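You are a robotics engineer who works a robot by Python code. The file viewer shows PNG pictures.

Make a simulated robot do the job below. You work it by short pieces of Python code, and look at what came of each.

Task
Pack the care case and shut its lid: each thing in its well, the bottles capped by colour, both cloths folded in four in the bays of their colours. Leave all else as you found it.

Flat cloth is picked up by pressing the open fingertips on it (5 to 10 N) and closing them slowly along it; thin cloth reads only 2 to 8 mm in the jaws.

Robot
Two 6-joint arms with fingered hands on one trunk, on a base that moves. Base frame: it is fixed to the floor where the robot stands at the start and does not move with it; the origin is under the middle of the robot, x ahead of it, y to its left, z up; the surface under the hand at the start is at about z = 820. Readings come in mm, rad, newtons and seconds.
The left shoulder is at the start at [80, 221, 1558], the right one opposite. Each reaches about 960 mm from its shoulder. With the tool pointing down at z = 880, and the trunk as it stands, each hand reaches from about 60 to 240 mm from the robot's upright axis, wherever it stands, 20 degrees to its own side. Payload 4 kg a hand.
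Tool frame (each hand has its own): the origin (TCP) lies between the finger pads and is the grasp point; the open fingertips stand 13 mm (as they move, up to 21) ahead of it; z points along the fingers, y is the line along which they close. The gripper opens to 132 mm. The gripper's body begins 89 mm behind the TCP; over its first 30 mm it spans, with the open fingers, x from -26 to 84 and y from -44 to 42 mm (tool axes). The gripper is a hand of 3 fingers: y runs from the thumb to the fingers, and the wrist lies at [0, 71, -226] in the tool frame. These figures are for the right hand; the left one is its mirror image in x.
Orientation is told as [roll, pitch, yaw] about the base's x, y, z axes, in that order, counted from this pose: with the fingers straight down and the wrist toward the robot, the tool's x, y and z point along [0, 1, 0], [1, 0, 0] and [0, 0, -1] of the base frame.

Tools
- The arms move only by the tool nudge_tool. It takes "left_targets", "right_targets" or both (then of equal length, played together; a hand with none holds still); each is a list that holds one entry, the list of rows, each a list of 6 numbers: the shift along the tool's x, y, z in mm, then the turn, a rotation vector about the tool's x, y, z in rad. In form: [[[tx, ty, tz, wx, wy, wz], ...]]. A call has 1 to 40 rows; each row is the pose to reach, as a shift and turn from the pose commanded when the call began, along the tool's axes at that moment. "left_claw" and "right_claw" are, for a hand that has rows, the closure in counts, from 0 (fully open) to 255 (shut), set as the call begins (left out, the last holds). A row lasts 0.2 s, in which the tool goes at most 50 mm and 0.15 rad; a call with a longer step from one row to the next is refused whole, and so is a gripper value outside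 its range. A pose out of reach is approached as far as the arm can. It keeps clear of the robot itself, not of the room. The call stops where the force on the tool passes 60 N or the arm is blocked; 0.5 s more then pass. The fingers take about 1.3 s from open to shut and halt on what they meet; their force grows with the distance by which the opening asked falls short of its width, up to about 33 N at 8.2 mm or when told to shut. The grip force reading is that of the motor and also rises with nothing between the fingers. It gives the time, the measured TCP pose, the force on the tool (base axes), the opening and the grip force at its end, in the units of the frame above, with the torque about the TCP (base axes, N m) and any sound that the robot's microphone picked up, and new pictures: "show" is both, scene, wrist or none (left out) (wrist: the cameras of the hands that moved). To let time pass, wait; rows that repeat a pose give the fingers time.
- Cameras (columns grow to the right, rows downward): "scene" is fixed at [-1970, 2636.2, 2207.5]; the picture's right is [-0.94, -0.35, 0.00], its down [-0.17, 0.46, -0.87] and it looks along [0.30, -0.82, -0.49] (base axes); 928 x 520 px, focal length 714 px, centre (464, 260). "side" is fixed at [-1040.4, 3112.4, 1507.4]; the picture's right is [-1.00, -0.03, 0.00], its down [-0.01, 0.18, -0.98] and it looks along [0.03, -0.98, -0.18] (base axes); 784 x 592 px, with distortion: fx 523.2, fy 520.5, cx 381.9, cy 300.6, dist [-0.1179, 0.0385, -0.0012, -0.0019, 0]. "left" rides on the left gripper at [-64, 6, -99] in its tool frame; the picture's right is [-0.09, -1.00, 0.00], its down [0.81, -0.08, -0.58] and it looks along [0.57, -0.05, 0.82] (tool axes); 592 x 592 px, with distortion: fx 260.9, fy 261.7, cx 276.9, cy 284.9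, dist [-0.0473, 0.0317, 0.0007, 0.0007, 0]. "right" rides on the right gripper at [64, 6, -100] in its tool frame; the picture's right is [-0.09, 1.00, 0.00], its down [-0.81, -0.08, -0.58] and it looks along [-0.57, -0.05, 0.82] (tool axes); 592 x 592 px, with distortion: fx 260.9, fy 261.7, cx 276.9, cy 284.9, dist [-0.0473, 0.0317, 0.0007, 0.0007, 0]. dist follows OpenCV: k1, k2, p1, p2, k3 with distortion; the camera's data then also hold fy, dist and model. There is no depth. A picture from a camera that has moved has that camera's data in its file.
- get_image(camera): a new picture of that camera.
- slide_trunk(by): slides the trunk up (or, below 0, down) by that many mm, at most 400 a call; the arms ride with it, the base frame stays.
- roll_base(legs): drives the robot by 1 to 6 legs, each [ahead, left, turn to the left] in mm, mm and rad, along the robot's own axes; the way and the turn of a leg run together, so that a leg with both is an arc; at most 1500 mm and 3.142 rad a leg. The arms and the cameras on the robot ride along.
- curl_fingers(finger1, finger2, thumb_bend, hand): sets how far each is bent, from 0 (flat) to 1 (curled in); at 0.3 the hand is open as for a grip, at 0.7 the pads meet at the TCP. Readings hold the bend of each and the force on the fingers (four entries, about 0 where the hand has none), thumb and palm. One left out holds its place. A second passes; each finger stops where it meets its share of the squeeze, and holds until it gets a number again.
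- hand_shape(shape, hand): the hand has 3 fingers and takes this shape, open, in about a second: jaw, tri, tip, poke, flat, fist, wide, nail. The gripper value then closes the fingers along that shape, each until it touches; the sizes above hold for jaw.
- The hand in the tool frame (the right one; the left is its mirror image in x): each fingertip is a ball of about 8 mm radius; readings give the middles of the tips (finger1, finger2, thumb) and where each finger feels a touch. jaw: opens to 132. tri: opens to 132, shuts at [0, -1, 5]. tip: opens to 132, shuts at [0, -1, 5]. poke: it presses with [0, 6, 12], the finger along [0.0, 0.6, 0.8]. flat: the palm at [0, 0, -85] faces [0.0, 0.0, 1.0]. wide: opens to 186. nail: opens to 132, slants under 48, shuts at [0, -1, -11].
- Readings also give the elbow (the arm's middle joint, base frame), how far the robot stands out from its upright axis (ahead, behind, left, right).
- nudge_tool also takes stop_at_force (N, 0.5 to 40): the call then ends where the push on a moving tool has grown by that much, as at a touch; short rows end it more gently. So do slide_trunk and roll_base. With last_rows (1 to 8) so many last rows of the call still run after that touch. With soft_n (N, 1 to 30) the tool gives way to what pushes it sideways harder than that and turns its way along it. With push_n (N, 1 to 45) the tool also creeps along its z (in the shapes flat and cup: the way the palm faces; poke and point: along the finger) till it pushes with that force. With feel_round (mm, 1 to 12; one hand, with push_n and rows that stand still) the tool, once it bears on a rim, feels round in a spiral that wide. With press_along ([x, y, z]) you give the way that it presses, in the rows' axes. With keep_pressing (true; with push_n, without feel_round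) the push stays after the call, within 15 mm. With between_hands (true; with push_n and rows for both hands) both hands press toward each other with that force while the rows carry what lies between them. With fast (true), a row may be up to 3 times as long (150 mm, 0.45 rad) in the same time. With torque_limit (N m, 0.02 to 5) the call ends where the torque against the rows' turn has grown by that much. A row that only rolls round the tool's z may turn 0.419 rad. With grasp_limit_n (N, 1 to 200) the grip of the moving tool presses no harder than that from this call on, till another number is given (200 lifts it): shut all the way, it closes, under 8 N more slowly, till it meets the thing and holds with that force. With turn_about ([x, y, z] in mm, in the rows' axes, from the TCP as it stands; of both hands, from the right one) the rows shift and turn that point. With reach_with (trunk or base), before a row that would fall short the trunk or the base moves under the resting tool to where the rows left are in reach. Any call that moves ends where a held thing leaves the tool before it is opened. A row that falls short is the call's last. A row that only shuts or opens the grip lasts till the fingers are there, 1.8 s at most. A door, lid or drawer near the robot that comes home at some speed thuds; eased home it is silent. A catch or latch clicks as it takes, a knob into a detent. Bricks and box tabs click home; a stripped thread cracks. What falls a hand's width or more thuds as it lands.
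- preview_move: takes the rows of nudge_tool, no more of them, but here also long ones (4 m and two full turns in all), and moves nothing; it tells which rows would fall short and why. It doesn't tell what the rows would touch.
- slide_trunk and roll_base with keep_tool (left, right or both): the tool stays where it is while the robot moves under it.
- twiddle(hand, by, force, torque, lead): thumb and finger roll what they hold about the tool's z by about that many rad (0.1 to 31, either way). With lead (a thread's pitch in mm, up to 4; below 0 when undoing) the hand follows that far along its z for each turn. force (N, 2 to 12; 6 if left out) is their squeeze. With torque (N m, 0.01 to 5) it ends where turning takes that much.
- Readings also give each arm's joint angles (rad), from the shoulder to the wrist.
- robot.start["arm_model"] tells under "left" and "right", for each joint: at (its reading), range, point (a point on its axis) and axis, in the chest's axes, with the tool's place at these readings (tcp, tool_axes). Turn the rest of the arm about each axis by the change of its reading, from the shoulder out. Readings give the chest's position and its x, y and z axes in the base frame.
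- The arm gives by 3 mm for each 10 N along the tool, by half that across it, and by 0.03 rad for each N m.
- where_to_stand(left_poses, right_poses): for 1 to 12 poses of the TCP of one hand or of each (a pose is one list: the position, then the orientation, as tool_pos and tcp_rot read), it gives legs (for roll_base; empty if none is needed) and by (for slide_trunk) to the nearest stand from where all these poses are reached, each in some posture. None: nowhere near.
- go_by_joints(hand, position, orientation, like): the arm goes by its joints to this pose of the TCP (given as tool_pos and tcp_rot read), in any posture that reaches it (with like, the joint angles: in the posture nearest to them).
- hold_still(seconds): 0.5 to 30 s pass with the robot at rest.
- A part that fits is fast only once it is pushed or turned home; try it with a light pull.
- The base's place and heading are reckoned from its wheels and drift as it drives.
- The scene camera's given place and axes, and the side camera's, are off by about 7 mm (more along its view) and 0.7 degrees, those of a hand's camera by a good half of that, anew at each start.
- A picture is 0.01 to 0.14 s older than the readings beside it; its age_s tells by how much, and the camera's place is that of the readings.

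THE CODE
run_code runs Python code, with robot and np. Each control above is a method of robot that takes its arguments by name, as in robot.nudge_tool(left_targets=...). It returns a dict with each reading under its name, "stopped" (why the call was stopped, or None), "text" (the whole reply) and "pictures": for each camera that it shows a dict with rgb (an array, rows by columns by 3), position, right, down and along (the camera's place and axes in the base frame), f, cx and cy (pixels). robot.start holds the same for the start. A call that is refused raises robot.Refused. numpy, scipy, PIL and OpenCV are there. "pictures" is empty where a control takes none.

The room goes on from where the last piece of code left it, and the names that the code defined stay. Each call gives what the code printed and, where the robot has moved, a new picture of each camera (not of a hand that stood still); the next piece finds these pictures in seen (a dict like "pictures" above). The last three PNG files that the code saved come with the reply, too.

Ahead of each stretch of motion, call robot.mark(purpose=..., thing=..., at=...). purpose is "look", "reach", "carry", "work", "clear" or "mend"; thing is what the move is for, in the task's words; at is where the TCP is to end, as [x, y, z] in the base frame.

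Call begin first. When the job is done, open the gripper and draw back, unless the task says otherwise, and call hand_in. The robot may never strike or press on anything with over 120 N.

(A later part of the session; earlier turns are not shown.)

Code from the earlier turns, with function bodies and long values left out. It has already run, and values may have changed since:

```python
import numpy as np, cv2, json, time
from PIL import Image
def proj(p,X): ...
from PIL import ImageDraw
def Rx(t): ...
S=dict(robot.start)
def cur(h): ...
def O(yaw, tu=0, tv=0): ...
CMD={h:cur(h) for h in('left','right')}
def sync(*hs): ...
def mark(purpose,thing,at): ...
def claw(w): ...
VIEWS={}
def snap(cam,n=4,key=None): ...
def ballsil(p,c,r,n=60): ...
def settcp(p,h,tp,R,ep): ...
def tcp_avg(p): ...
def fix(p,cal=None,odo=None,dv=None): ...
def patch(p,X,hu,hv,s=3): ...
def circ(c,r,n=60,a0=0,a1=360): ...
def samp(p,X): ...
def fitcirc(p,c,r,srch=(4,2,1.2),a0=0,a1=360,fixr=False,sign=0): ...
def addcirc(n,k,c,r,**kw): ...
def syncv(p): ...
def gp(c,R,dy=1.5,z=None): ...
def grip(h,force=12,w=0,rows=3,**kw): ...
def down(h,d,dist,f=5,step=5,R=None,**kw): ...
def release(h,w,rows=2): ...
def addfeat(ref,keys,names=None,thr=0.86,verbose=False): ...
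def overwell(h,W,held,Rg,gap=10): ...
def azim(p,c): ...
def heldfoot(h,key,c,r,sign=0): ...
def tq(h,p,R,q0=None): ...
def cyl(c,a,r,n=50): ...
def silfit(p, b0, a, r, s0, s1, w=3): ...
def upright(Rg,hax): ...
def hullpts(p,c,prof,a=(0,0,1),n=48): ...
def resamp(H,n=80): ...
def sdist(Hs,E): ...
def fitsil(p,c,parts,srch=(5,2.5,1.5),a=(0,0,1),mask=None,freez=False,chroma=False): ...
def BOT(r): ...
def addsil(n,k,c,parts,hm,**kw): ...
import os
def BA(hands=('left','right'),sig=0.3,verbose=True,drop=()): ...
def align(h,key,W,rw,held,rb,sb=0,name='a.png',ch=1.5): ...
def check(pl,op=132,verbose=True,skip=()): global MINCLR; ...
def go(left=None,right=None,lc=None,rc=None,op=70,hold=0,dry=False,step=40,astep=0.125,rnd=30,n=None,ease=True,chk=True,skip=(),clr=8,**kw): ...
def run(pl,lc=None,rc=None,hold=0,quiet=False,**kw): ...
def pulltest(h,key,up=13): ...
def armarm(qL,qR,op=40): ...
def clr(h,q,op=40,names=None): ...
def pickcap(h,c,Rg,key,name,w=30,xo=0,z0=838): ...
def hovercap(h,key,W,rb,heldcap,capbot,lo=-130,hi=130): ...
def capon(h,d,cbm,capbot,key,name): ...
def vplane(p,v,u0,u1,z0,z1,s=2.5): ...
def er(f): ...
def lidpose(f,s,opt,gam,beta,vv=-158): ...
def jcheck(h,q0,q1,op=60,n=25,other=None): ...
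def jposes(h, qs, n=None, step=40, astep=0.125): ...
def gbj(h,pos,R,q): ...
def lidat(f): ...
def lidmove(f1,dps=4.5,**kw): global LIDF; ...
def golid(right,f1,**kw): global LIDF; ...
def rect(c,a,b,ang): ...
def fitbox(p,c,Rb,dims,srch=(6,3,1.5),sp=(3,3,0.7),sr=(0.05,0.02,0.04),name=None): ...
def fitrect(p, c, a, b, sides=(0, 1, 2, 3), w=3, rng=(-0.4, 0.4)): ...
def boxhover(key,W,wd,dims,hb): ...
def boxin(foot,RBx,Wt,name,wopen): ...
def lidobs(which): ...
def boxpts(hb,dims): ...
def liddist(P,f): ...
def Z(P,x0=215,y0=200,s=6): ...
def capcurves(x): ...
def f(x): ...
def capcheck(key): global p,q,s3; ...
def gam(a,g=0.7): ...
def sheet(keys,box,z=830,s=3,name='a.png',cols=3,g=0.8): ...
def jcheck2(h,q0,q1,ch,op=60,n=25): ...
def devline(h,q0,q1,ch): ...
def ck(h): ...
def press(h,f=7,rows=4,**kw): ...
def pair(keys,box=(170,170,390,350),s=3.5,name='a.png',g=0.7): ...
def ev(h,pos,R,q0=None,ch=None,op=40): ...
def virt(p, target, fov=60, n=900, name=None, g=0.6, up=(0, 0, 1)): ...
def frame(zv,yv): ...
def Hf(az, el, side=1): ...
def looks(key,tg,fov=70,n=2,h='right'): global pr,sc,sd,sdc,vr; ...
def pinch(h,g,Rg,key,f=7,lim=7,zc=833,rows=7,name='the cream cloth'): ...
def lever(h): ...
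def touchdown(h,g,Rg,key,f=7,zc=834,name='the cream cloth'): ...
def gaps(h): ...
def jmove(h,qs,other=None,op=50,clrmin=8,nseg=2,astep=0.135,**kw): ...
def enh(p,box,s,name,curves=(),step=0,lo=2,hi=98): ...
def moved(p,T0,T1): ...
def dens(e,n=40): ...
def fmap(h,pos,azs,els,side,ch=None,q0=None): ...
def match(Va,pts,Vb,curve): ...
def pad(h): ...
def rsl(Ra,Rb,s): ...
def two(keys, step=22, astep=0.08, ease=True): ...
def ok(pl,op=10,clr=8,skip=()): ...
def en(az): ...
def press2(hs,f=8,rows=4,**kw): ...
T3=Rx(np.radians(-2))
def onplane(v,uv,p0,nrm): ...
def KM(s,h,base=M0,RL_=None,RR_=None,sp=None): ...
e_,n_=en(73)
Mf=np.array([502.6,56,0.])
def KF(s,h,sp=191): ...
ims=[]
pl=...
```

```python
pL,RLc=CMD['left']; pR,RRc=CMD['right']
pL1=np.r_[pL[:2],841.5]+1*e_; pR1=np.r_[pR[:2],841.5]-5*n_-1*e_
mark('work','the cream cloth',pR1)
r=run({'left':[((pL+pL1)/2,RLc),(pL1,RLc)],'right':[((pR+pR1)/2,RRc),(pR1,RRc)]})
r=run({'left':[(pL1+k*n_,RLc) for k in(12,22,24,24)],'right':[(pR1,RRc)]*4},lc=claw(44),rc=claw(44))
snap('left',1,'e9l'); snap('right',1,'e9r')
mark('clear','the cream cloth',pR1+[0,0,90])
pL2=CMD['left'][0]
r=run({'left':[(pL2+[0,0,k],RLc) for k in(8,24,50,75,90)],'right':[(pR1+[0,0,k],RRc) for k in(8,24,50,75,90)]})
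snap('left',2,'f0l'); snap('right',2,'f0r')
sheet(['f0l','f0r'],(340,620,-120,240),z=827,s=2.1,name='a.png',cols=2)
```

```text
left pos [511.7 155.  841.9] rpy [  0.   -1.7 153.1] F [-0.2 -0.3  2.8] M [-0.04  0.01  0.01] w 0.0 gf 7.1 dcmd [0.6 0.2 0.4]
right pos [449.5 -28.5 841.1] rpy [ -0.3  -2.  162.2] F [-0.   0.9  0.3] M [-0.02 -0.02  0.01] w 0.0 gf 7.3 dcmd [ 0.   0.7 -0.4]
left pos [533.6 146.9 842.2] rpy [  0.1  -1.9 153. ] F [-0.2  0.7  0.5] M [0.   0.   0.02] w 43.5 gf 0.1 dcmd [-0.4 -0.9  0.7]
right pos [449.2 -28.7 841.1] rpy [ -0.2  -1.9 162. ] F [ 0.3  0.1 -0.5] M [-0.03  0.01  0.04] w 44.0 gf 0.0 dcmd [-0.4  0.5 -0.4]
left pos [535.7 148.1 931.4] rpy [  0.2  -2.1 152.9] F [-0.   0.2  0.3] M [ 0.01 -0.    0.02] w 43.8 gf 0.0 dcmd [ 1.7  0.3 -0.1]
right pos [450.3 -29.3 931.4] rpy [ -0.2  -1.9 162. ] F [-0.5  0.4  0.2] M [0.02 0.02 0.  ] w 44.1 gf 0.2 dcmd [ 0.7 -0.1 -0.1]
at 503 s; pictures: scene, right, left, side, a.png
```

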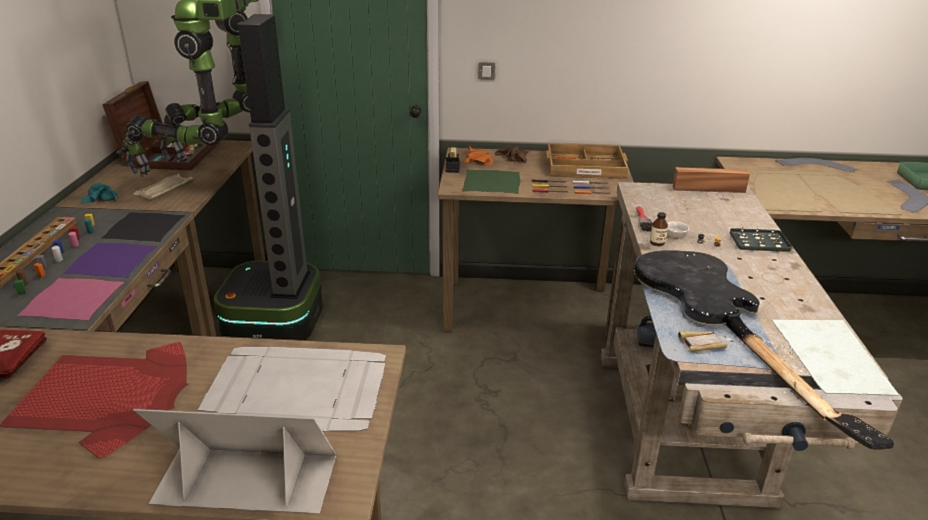

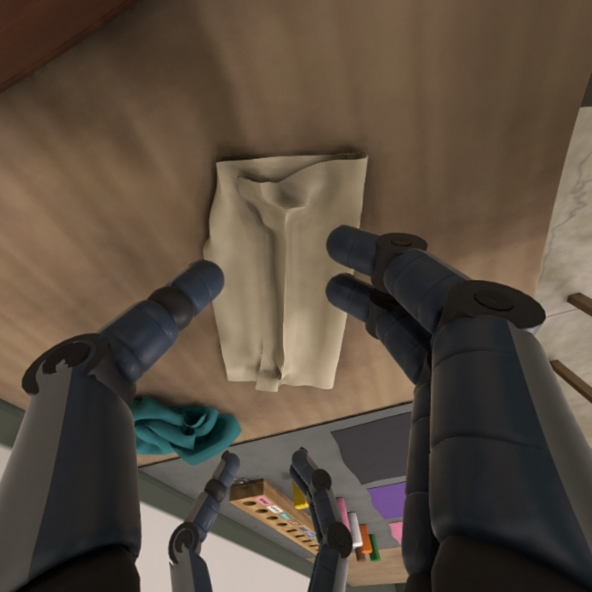

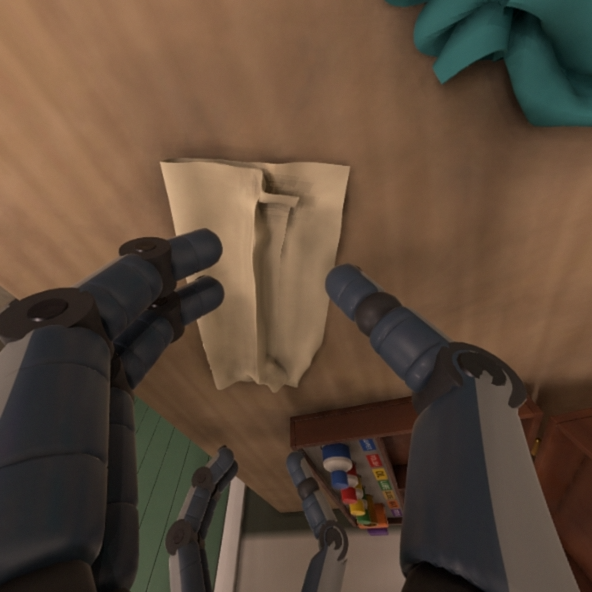

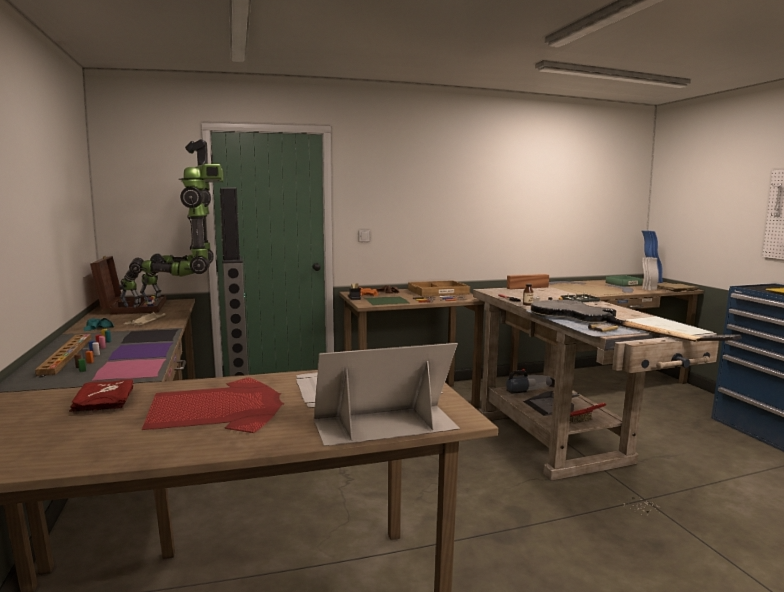

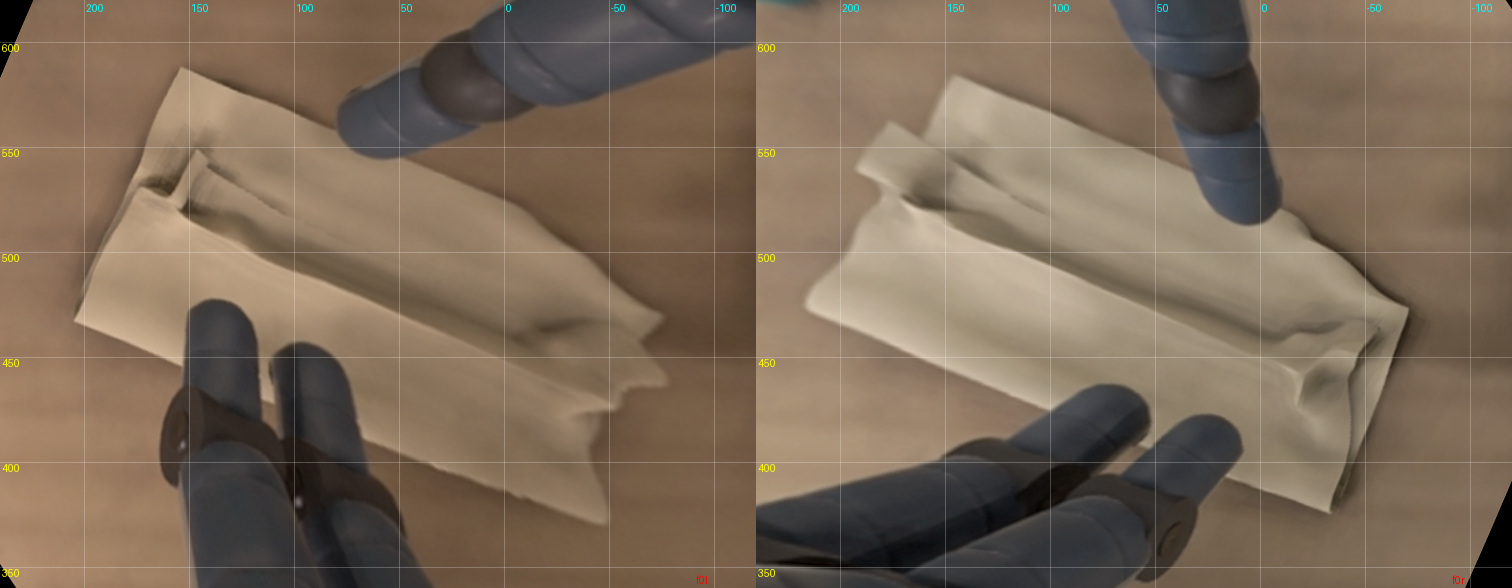

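```python
def orthoR(keys,c,az,he,hn,z=827,s=3.5,name='a.png',gain=2.2,vert=True,marks=()):
    # picture: e to the left, n up; ticks in mm from c
    e,n=en(az); W=int(2*he*s); H=int(2*hn*s); yy,xx=np.mgrid[:H,:W]; ims=[]
    P=np.r_[c[:2],z]+(he-xx/s)[...,None]*e+(hn-yy/s)[...,None]*n
    for k in keys:
        v=VIEWS[k]; v=fix(v) if 'hand' in v else v
        uv=proj(v,P.reshape(-1,3)).reshape(H,W,2).astype(np.float32)
        I=cv2.remap(v['rgb'].astype(np.float32),uv[...,0],uv[...,1],cv2.INTER_CUBIC); I=255*(np.clip(I,0,255)/255.)**0.6
        m=np.median(I[H//3:2*H//3,W//3:2*W//3].mean(2)); I=np.clip((I-m)*gain+150,0,255).astype(np.uint8)
        im=Image.fromarray(I); d=ImageDraw.Draw(im,'RGBA')
        for a in range(-(int(he)//20)*20,int(he)+1,20):
            x=(he-a)*s; d.line([(x,0),(x,H)],fill=(255,255,255,45)); d.text((x+2,1),str(a),fill=(0,255,255))
        for a in range(-(int(hn)//20)*20,int(hn)+1,20):
            y=(hn-a)*s; d.line([(0,y),(W,y)],fill=(255,255,255,45)); d.text((1,y+1),str(a),fill=(255,255,0))
        for p in marks:
            x=(he-(np.r_[p[:2],0]-np.r_[c[:2],0])@e)*s; y=(hn-(np.r_[p[:2],0]-np.r_[c[:2],0])@n)*s; d.ellipse([x-4,y-4,x+4,y+4],outline=(255,0,0))
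        d.text((W-40,H-12),k,fill=(255,0,0)); ims.append(np.array(im))
    Image.fromarray(np.vstack(ims) if vert else np.hstack(ims)).save(name)
    print('cams (e,n,h):',[((v['position']-np.r_[c[:2],z])@np.array([e,n,[0,0,1]]).T).round() for v in[fix(VIEWS[k]) if 'hand' in VIEWS[k] else VIEWS[k] for k in keys]])
snap('left',6,'f0l'); snap('right',6,'f0r')
Cc=np.array([480,65,0.]); orthoR(['f0l','f0r'],Cc,68,150,80,z=827,s=4)
```

```text
cams (e,n,h): [array([159.,  25., 192.]), array([-160.,    8.,  194.])]
at 503 s; pictures: a.png
```

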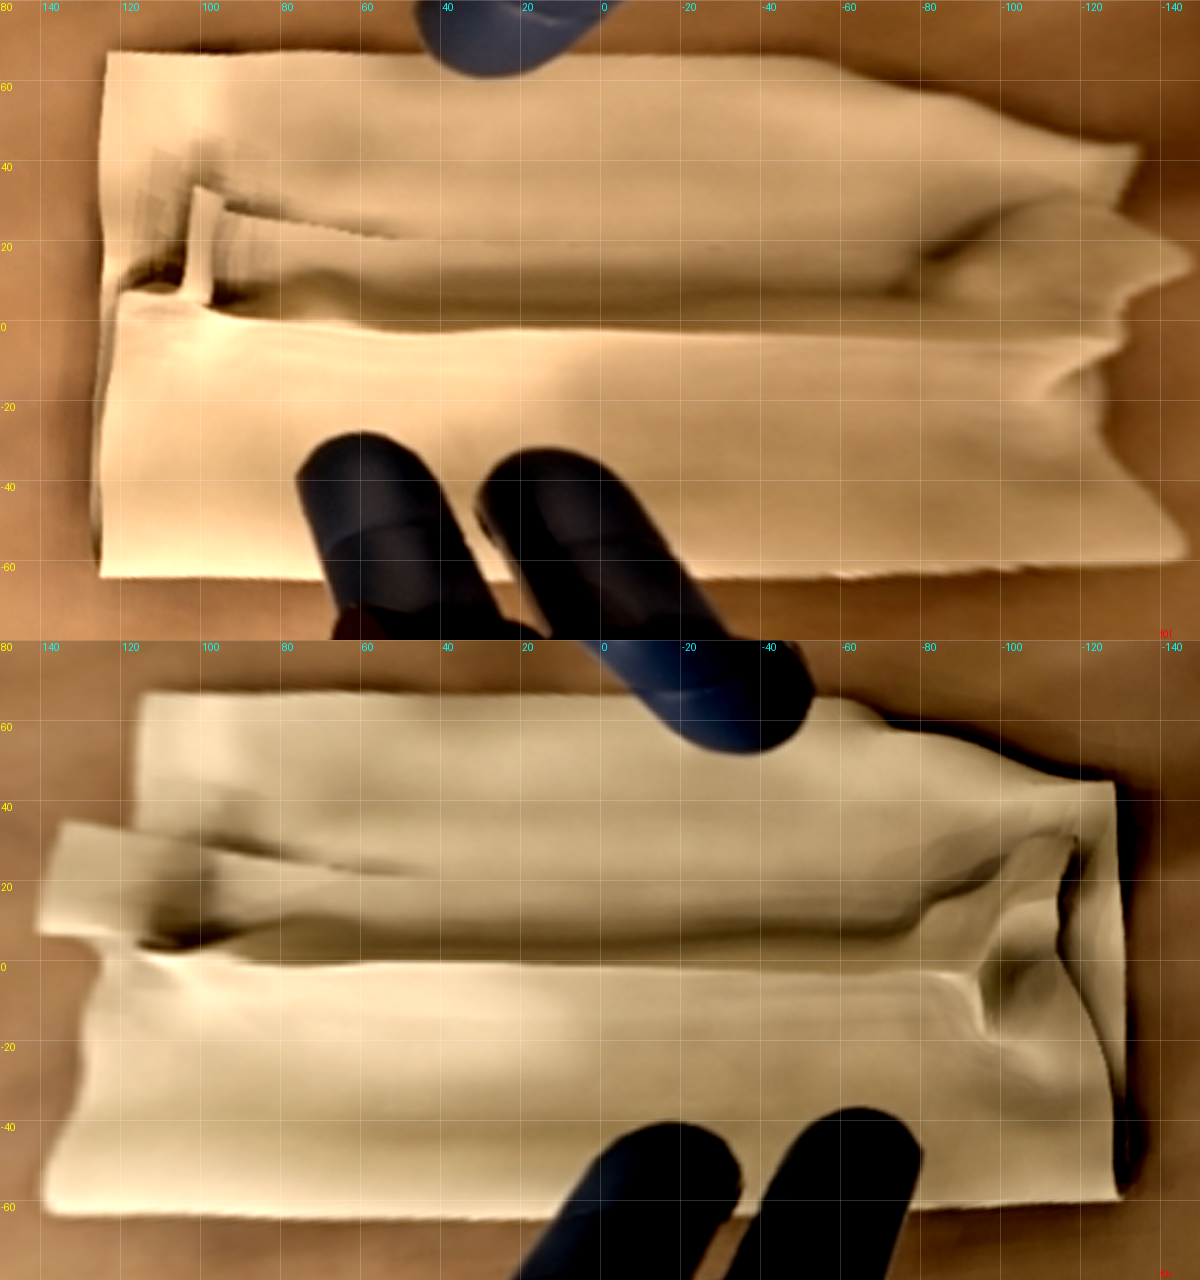

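```python
e_,n_=en(68)
def EN(e,n,z): return np.r_[(Cc+e*e_+n*n_)[:2],z]
T2=Rx(np.radians(-2.2)); RL=O(157)@T2; RR=O(158)@T2
gL=EN(81,1,846); gR=EN(-100,-5,846)
mark('reach','the cream cloth',gL-[0,0,6])
r=go(left=[(gL+[0,0,35],RL),(gL,RL)],right=[(gR+[0,0,35],RR),(gR,RR)],op=30,lc=claw(16),rc=claw(36),step=20,rnd=12,clr=2)
if r:
    snap('left',2,'f1l'); snap('right',2,'f1r')
    for h in('left','right'):
        t,R=cur(h); print(((t+np.array(S[h+'_fingertips'])@R.T-Cc)@np.array([e_,n_,[0,0,1]]).T).round(1))
```

```text
left 7 rows; ikerr 0.000 margin 0.23 dq 0.05 qend [-0.11 -0.17  1.61  0.24 -0.81  2.75] {'bench': (13, 'fing', 6)}
right 7 rows; ikerr 0.000 margin 0.64 dq 0.05 qend [-0.8  -0.1   1.54 -0.64 -1.23 -1.8 ] {'bench': (13, 'fing', 6)}
 arm-arm (66, 'fore', 'wrist', 4)
left pos [511.9 139.3 847. ] rpy [  0.3  -2.2 156.7] F [-0.6  0.6 -0.9] M [-0.    0.03  0.01] w 15.9 gf 0.1 dcmd [ 0.7 -0.4  1. ]
right pos [439.8 -26.9 845.8] rpy [  0.   -2.1 158.2] F [ 1.   0.1 -0.1] M [ 0.03 -0.02  0.  ] w 37.9 gf 0.0 dcmd [ 1.9 -1.  -0.2]
[[ 93.4 -14.2 842.8]
 [ 69.2 -14.3 842.6]
 [ 80.2  19.  842.8]]
[[-112.   -28.9  842. ]
 [ -88.9  -29.1  841.4]
 [-100.    23.9  840.7]]
at 505 s; pictures: scene, right, left, side
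```

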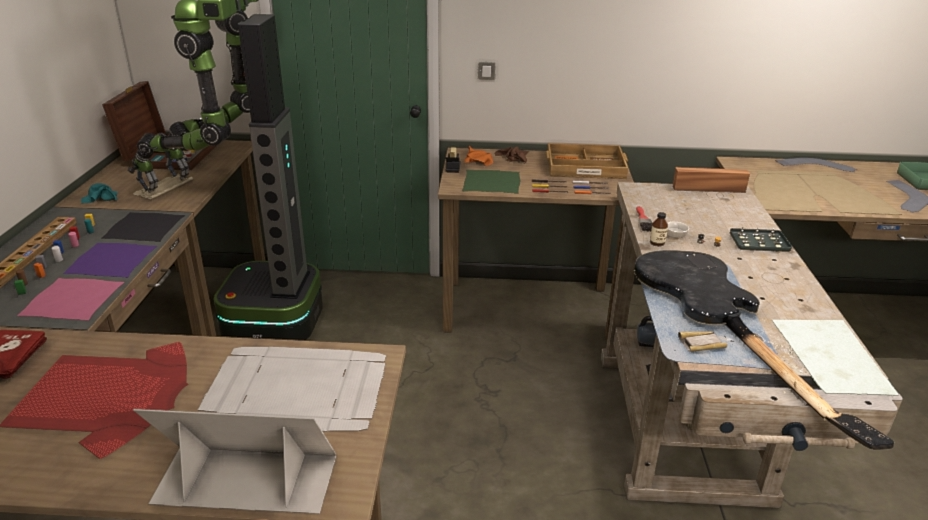

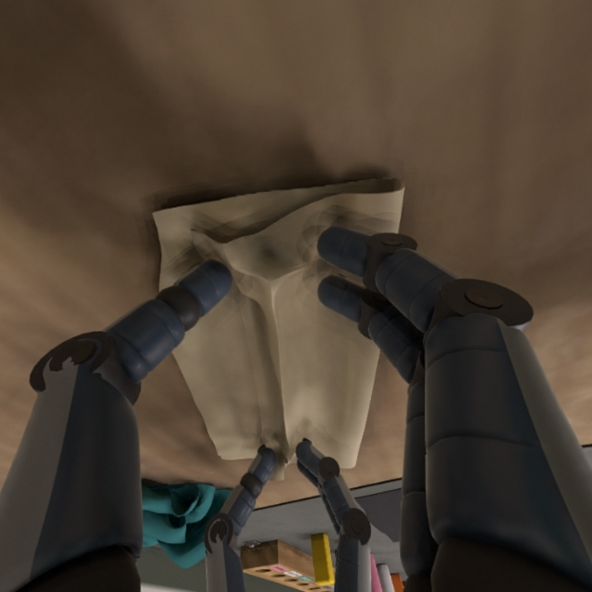

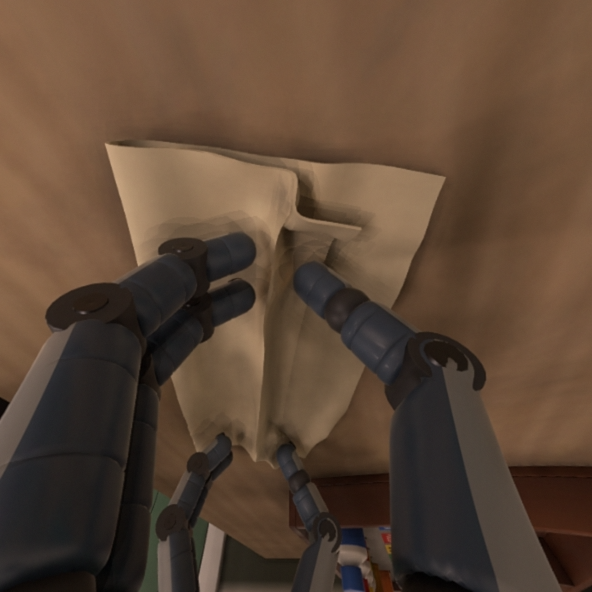

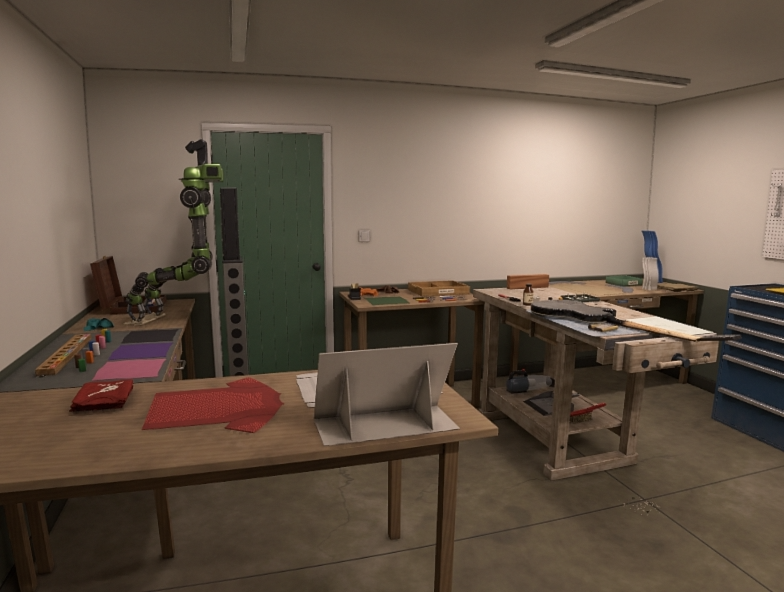

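```python
mark('work','the cream cloth',gL-[0,0,7]+18*n_)
R=CMD['left'][1]; pa=[float(x) for x in R.T@np.array([0,0,-1.])]
r=run({'left':[(gL-2.5*n_-[0,0,4],RL)]*2,'right':[(gR-3*n_-[0,0,4],RR)]*2},quiet=True)
r=press2(['left','right'],5,4); print(lever('left'),lever('right'))
snap('left',1,'f2l'); snap('right',1,'f2r')
pL,RLc=CMD['left']; pR,RRc=CMD['right']
r=run({'left':[(pL+k*n_,RLc) for k in(10,19,19,19)],'right':[(pR+k*n_,RRc) for k in(8,13,13,13)]},lc=claw(54),rc=claw(63),push_n=5,press_along=pa); sync()
print(lever('left'),lever('right'))
snap('left',2,'f3l'); snap('right',2,'f3r')
orthoR(['f3l','f3r'],Cc,68,150,80,z=827,s=4)
```

```text
left pos [509.7 140.6 836.2] rpy [  0.3  -2.1 156.7] F [ 0.7 -0.5  3. ] M [ 0.   -0.09  0.01] w 16.6 gf 0.0 dcmd [ 0.7 -0.1 -5.8]
right pos [436.1 -24.3 835.6] rpy [ -0.1  -1.9 158.3] F [-0.7 -0.5  5. ] M [-0.02 -0.15 -0.01] w 38.3 gf 0.0 dcmd [ 1.   0.5 -6.4]
(-13.8, -25.7, 3.0) (-10.2, -31.0, 5.0)
left pos [528.7 132.  835.5] rpy [  0.3  -1.9 156.6] F [ 1.4 -0.5  3.2] M [-0.05 -0.12  0.  ] w 45.0 gf 3.0 dcmd [ 1.4 -1.4 -0.7]
right pos [449.9 -28.4 836.5] rpy [ -0.2  -1.8 158.2] F [0.9 0.1 4.4] M [-0.08 -0.19 -0.01] w 51.2 gf 2.6 dcmd [1.7 0.7 0.9]
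(-1.1, -35.0, 3.2) (1.6, -46.0, 4.4)
cams (e,n,h): [array([143.,  21.,  95.]), array([-159.,    3.,   99.])]
at 508 s; pictures: scene, right, left, side, a.png
```

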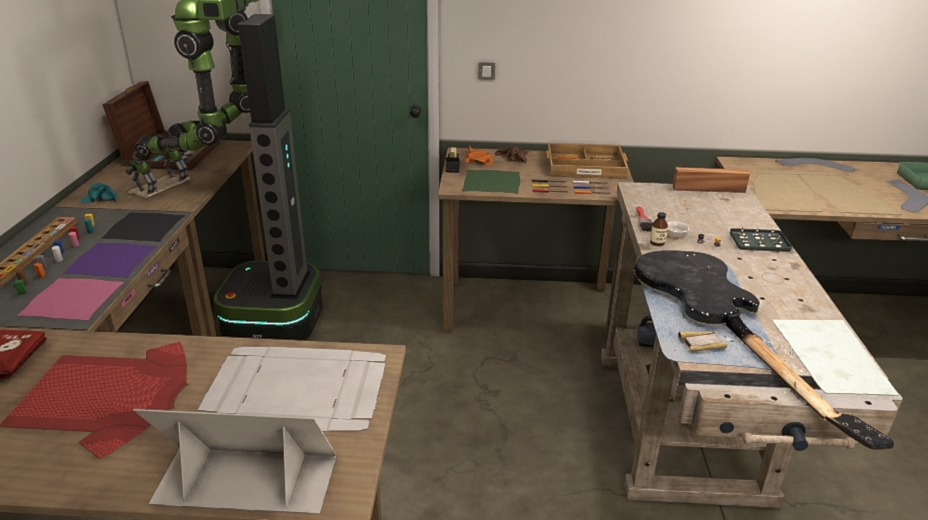

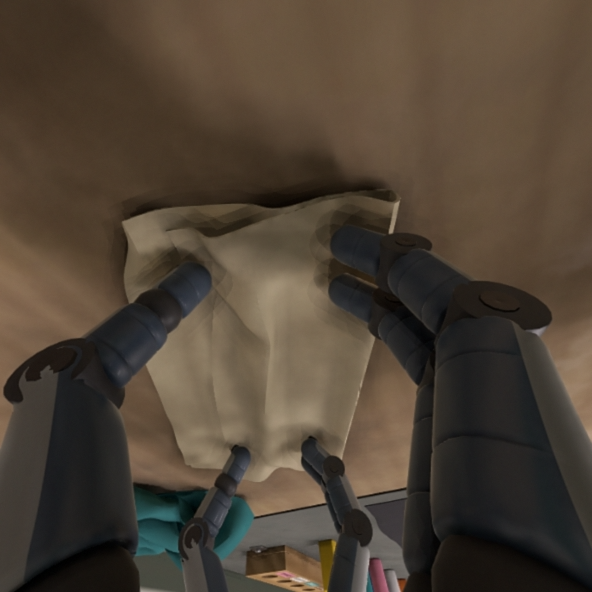

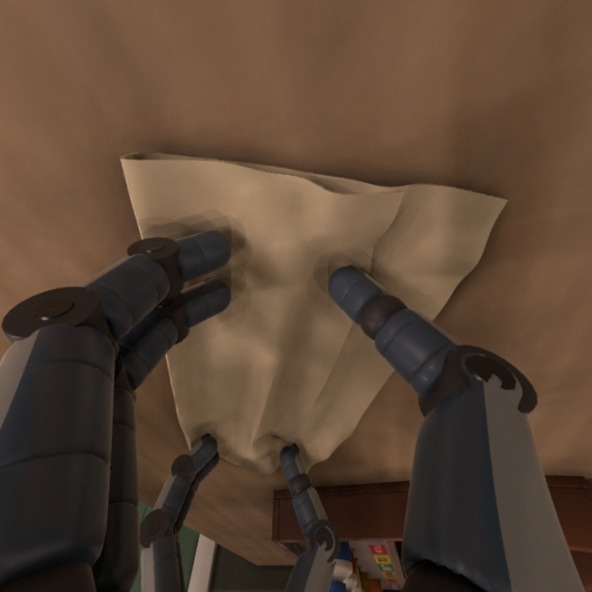

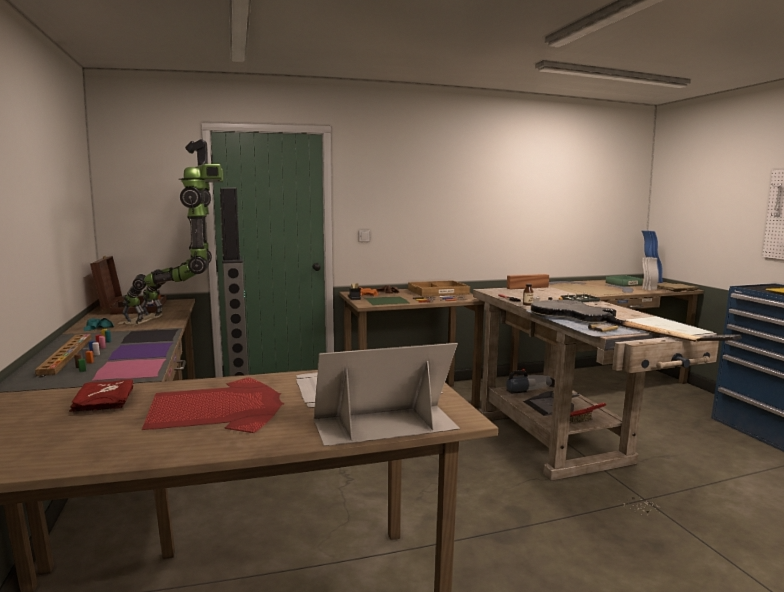

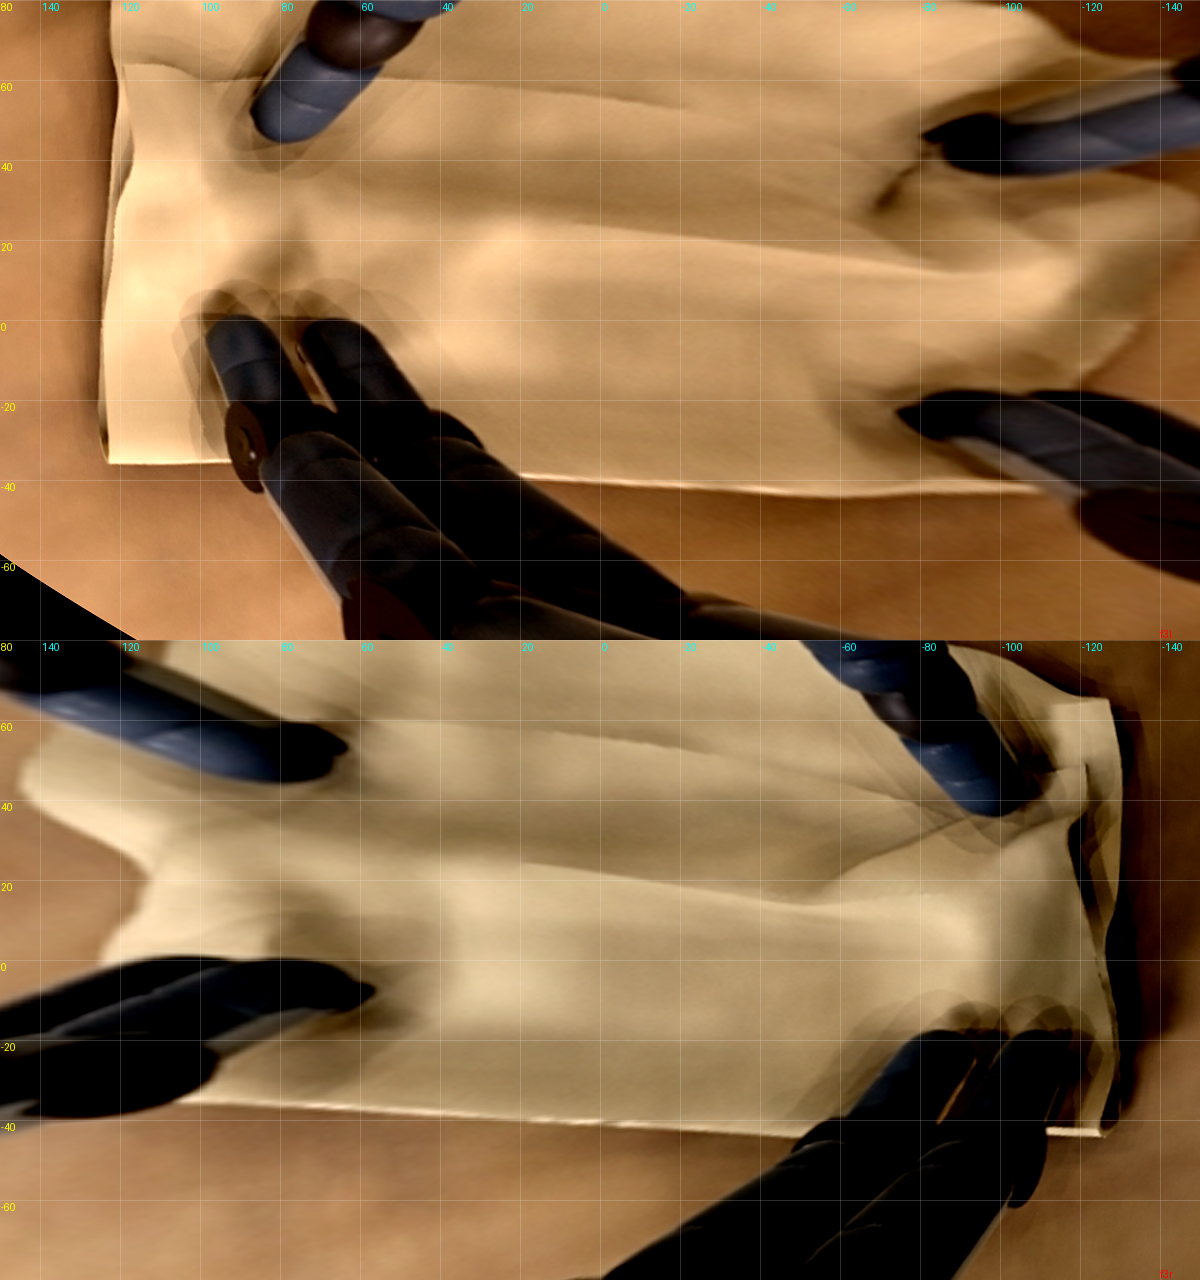

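```python
def tilt(yaw,w,d=2.4): return O(yaw)@Rx(-d/(w+16))
mark('mend','the cream cloth',EN(85,68,836))
pL,RLc=CMD['left']; pR,RRc=CMD['right']
r=run({'left':[(pL+[0,0,k],RLc) for k in(8,20,26)],'right':[(pR+[0,0,k],RRc) for k in(8,20,26)]},quiet=True); sync()
gL=EN(88,67,858); gR=EN(-84,47,858)
r=go(left=[(gL,tilt(158,14))],right=[(gR,tilt(156,14))],op=14,lc=claw(14),rc=claw(14),step=16,grasp_limit_n=20)
snap('left',3,'f4l'); snap('right',3,'f4r')
def tips(h): t,R=cur(h); return t+np.array(S[h+'_fingertips'])@R.T
orthoR(['f4l','f4r'],Cc+25*n_,68,150,85,z=824,s=4,marks=list(tips('left'))+list(tips('right')))
```

```text
STOPPED: stopped in row 3 (right hand): the held thing left the tool
left 6 rows; ikerr 0.000 margin 0.16 dq 0.03 qend [-0.15  0.02  1.45  0.17 -0.87  2.84] {'bench': (13, 'fing', 0), 'cloth2': (12, 'fing', 5)}
right 6 rows; ikerr 0.000 margin 0.79 dq 0.03 qend [-0.67  0.01  1.46 -0.58 -1.21 -1.92] {'bench': (15, 'fing', 0)}
 arm-arm (53, 'fore', 'wrist', 5)
left pos [574.9 122.2 858. ] rpy [  0.2  -4.4 157.9] F [ 0.4 -0.4 -0.2] M [-0.02 -0.03 -0.07] w 12.5 gf 0.1 dcmd [-0.2  0.7  0. ]
right pos [492.7 -31.6 858.6] rpy [ -0.1  -4.5 156. ] F [ 0.9 -0.7  0.4] M [ 0.02 -0.01  0.  ] w 14.0 gf 0.0 dcmd [ 0.6 -1.1  0.6]
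cams (e,n,h): [array([151.,  45., 121.]), array([-145.,   21.,  125.])]
at 511 s; pictures: scene, right, left, side, a.png
```

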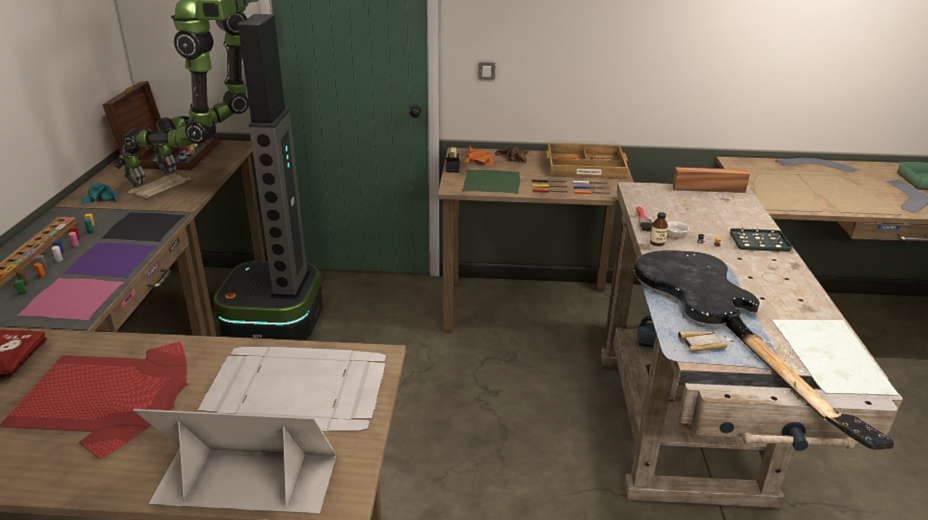

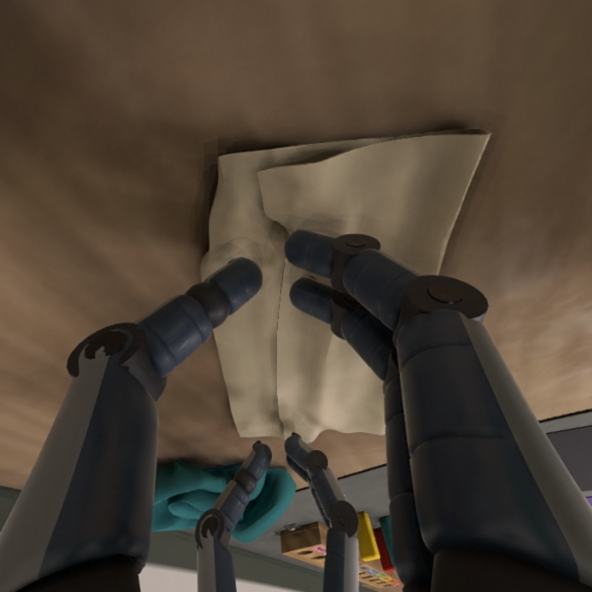

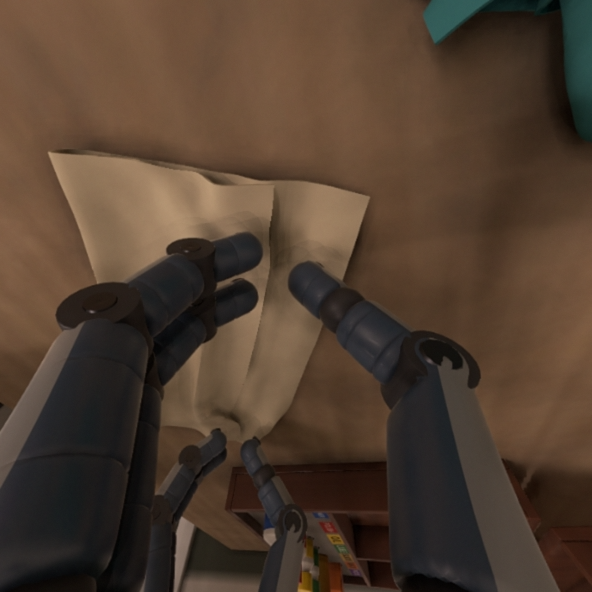

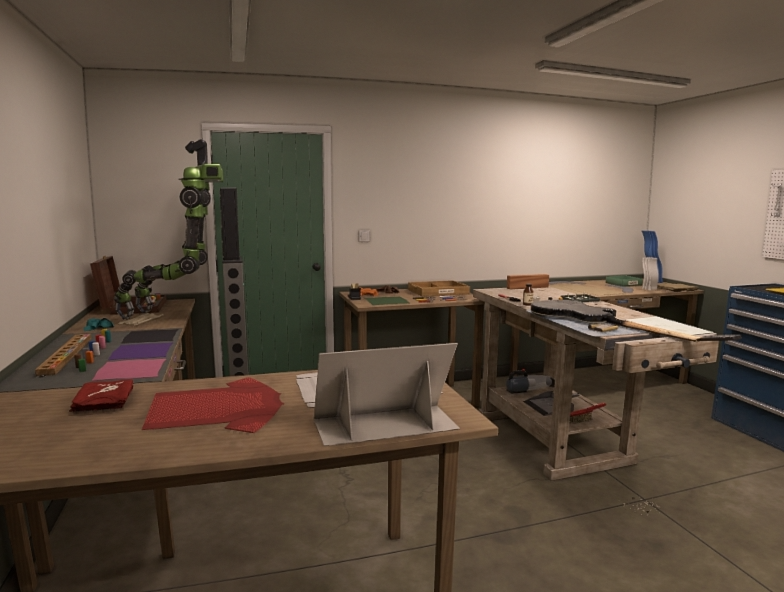

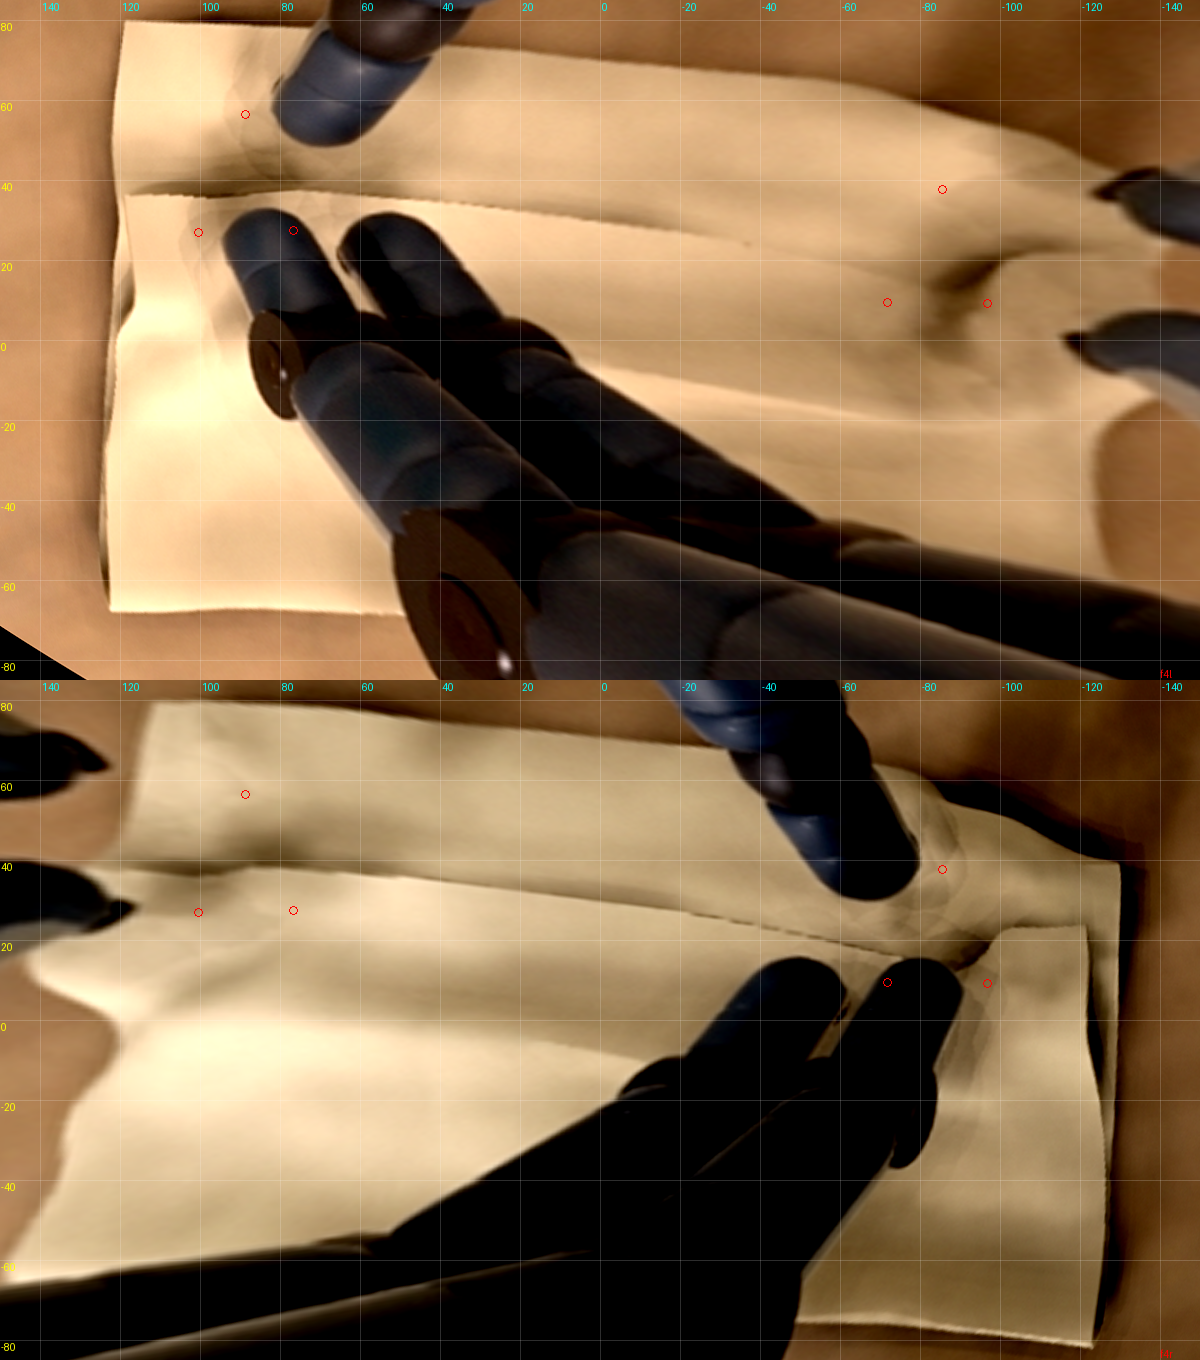

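```python
gL=EN(88,66,840); gR=EN(-84,43,840); RL=tilt(158,14); RR=tilt(156,14)
r=run({'left':[(gL+[0,0,k],RL) for k in(9,2,0)],'right':[(gR+[0,0,k],RR) for k in(9,2,0)]},quiet=True)
r=press2(['left','right'],6,4); print(lever('left'),lever('right'))
pL=CMD['left'][0]; pR=CMD['right'][0]; pa=[0.,-0.04,1.]; print(CMD['left'][1].T@np.array([0,0,-1.]))
pa=[float(x) for x in CMD['left'][1].T@np.array([0,0,-1.])]
sch=[(6,30),(13,48),(20,62),(22,62),(22,62)]
r=run({'left':[(pL-k*n_,tilt(158,w)) for k,w in sch],'right':[(pR-k*n_,tilt(156,w)) for k,w in sch]},lc=claw(64),rc=claw(64),push_n=6,press_along=pa); sync()
print(lever('left'),lever('right'))
snap('left',2,'f5l'); snap('right',2,'f5r')
orthoR(['f5l','f5r'],Cc+15*n_,68,150,110,z=824,s=3.2,marks=list(tips('left'))+list(tips('right')))
```

```text
left pos [574.7 120.9 835.7] rpy [  0.1  -4.  158. ] F [-0.2 -1.2  7.2] M [-0.06 -0.11 -0.04] w 13.9 gf 0.1 dcmd [ 0.5 -1.  -4.3]
right pos [488.3 -29.5 834.6] rpy [ -0.3  -4.2 155.9] F [-0.  -1.5  6.2] M [-0.05 -0.08 -0.01] w 15.0 gf 0.0 dcmd [-0.1 -0.5 -5.4]
(0.4, -17.3, 7.2) (-1.2, -14.5, 6.2)
[-0.   -0.07  1.  ]
left pos [555.2 130.4 834.1] rpy [ -0.2  -1.8 158. ] F [-0.5  1.   4.6] M [ 0.05 -0.01 -0.03] w 33.9 gf 3.8 dcmd [ 1.   1.3 -1.6]
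right pos [468.8 -20.7 834.3] rpy [  0.3  -1.8 155.8] F [0.3 0.2 2.7] M [ 0.01 -0.   -0.02] w 33.9 gf 3.7 dcmd [ 0.9  0.6 -0.3]
(-9.2, -1.8, 4.6) (-2.5, 0.8, 2.7)
cams (e,n,h): [array([150.,  29.,  98.]), array([-143.,    0.,  101.])]
at 515 s; pictures: scene, right, left, side, a.png
```

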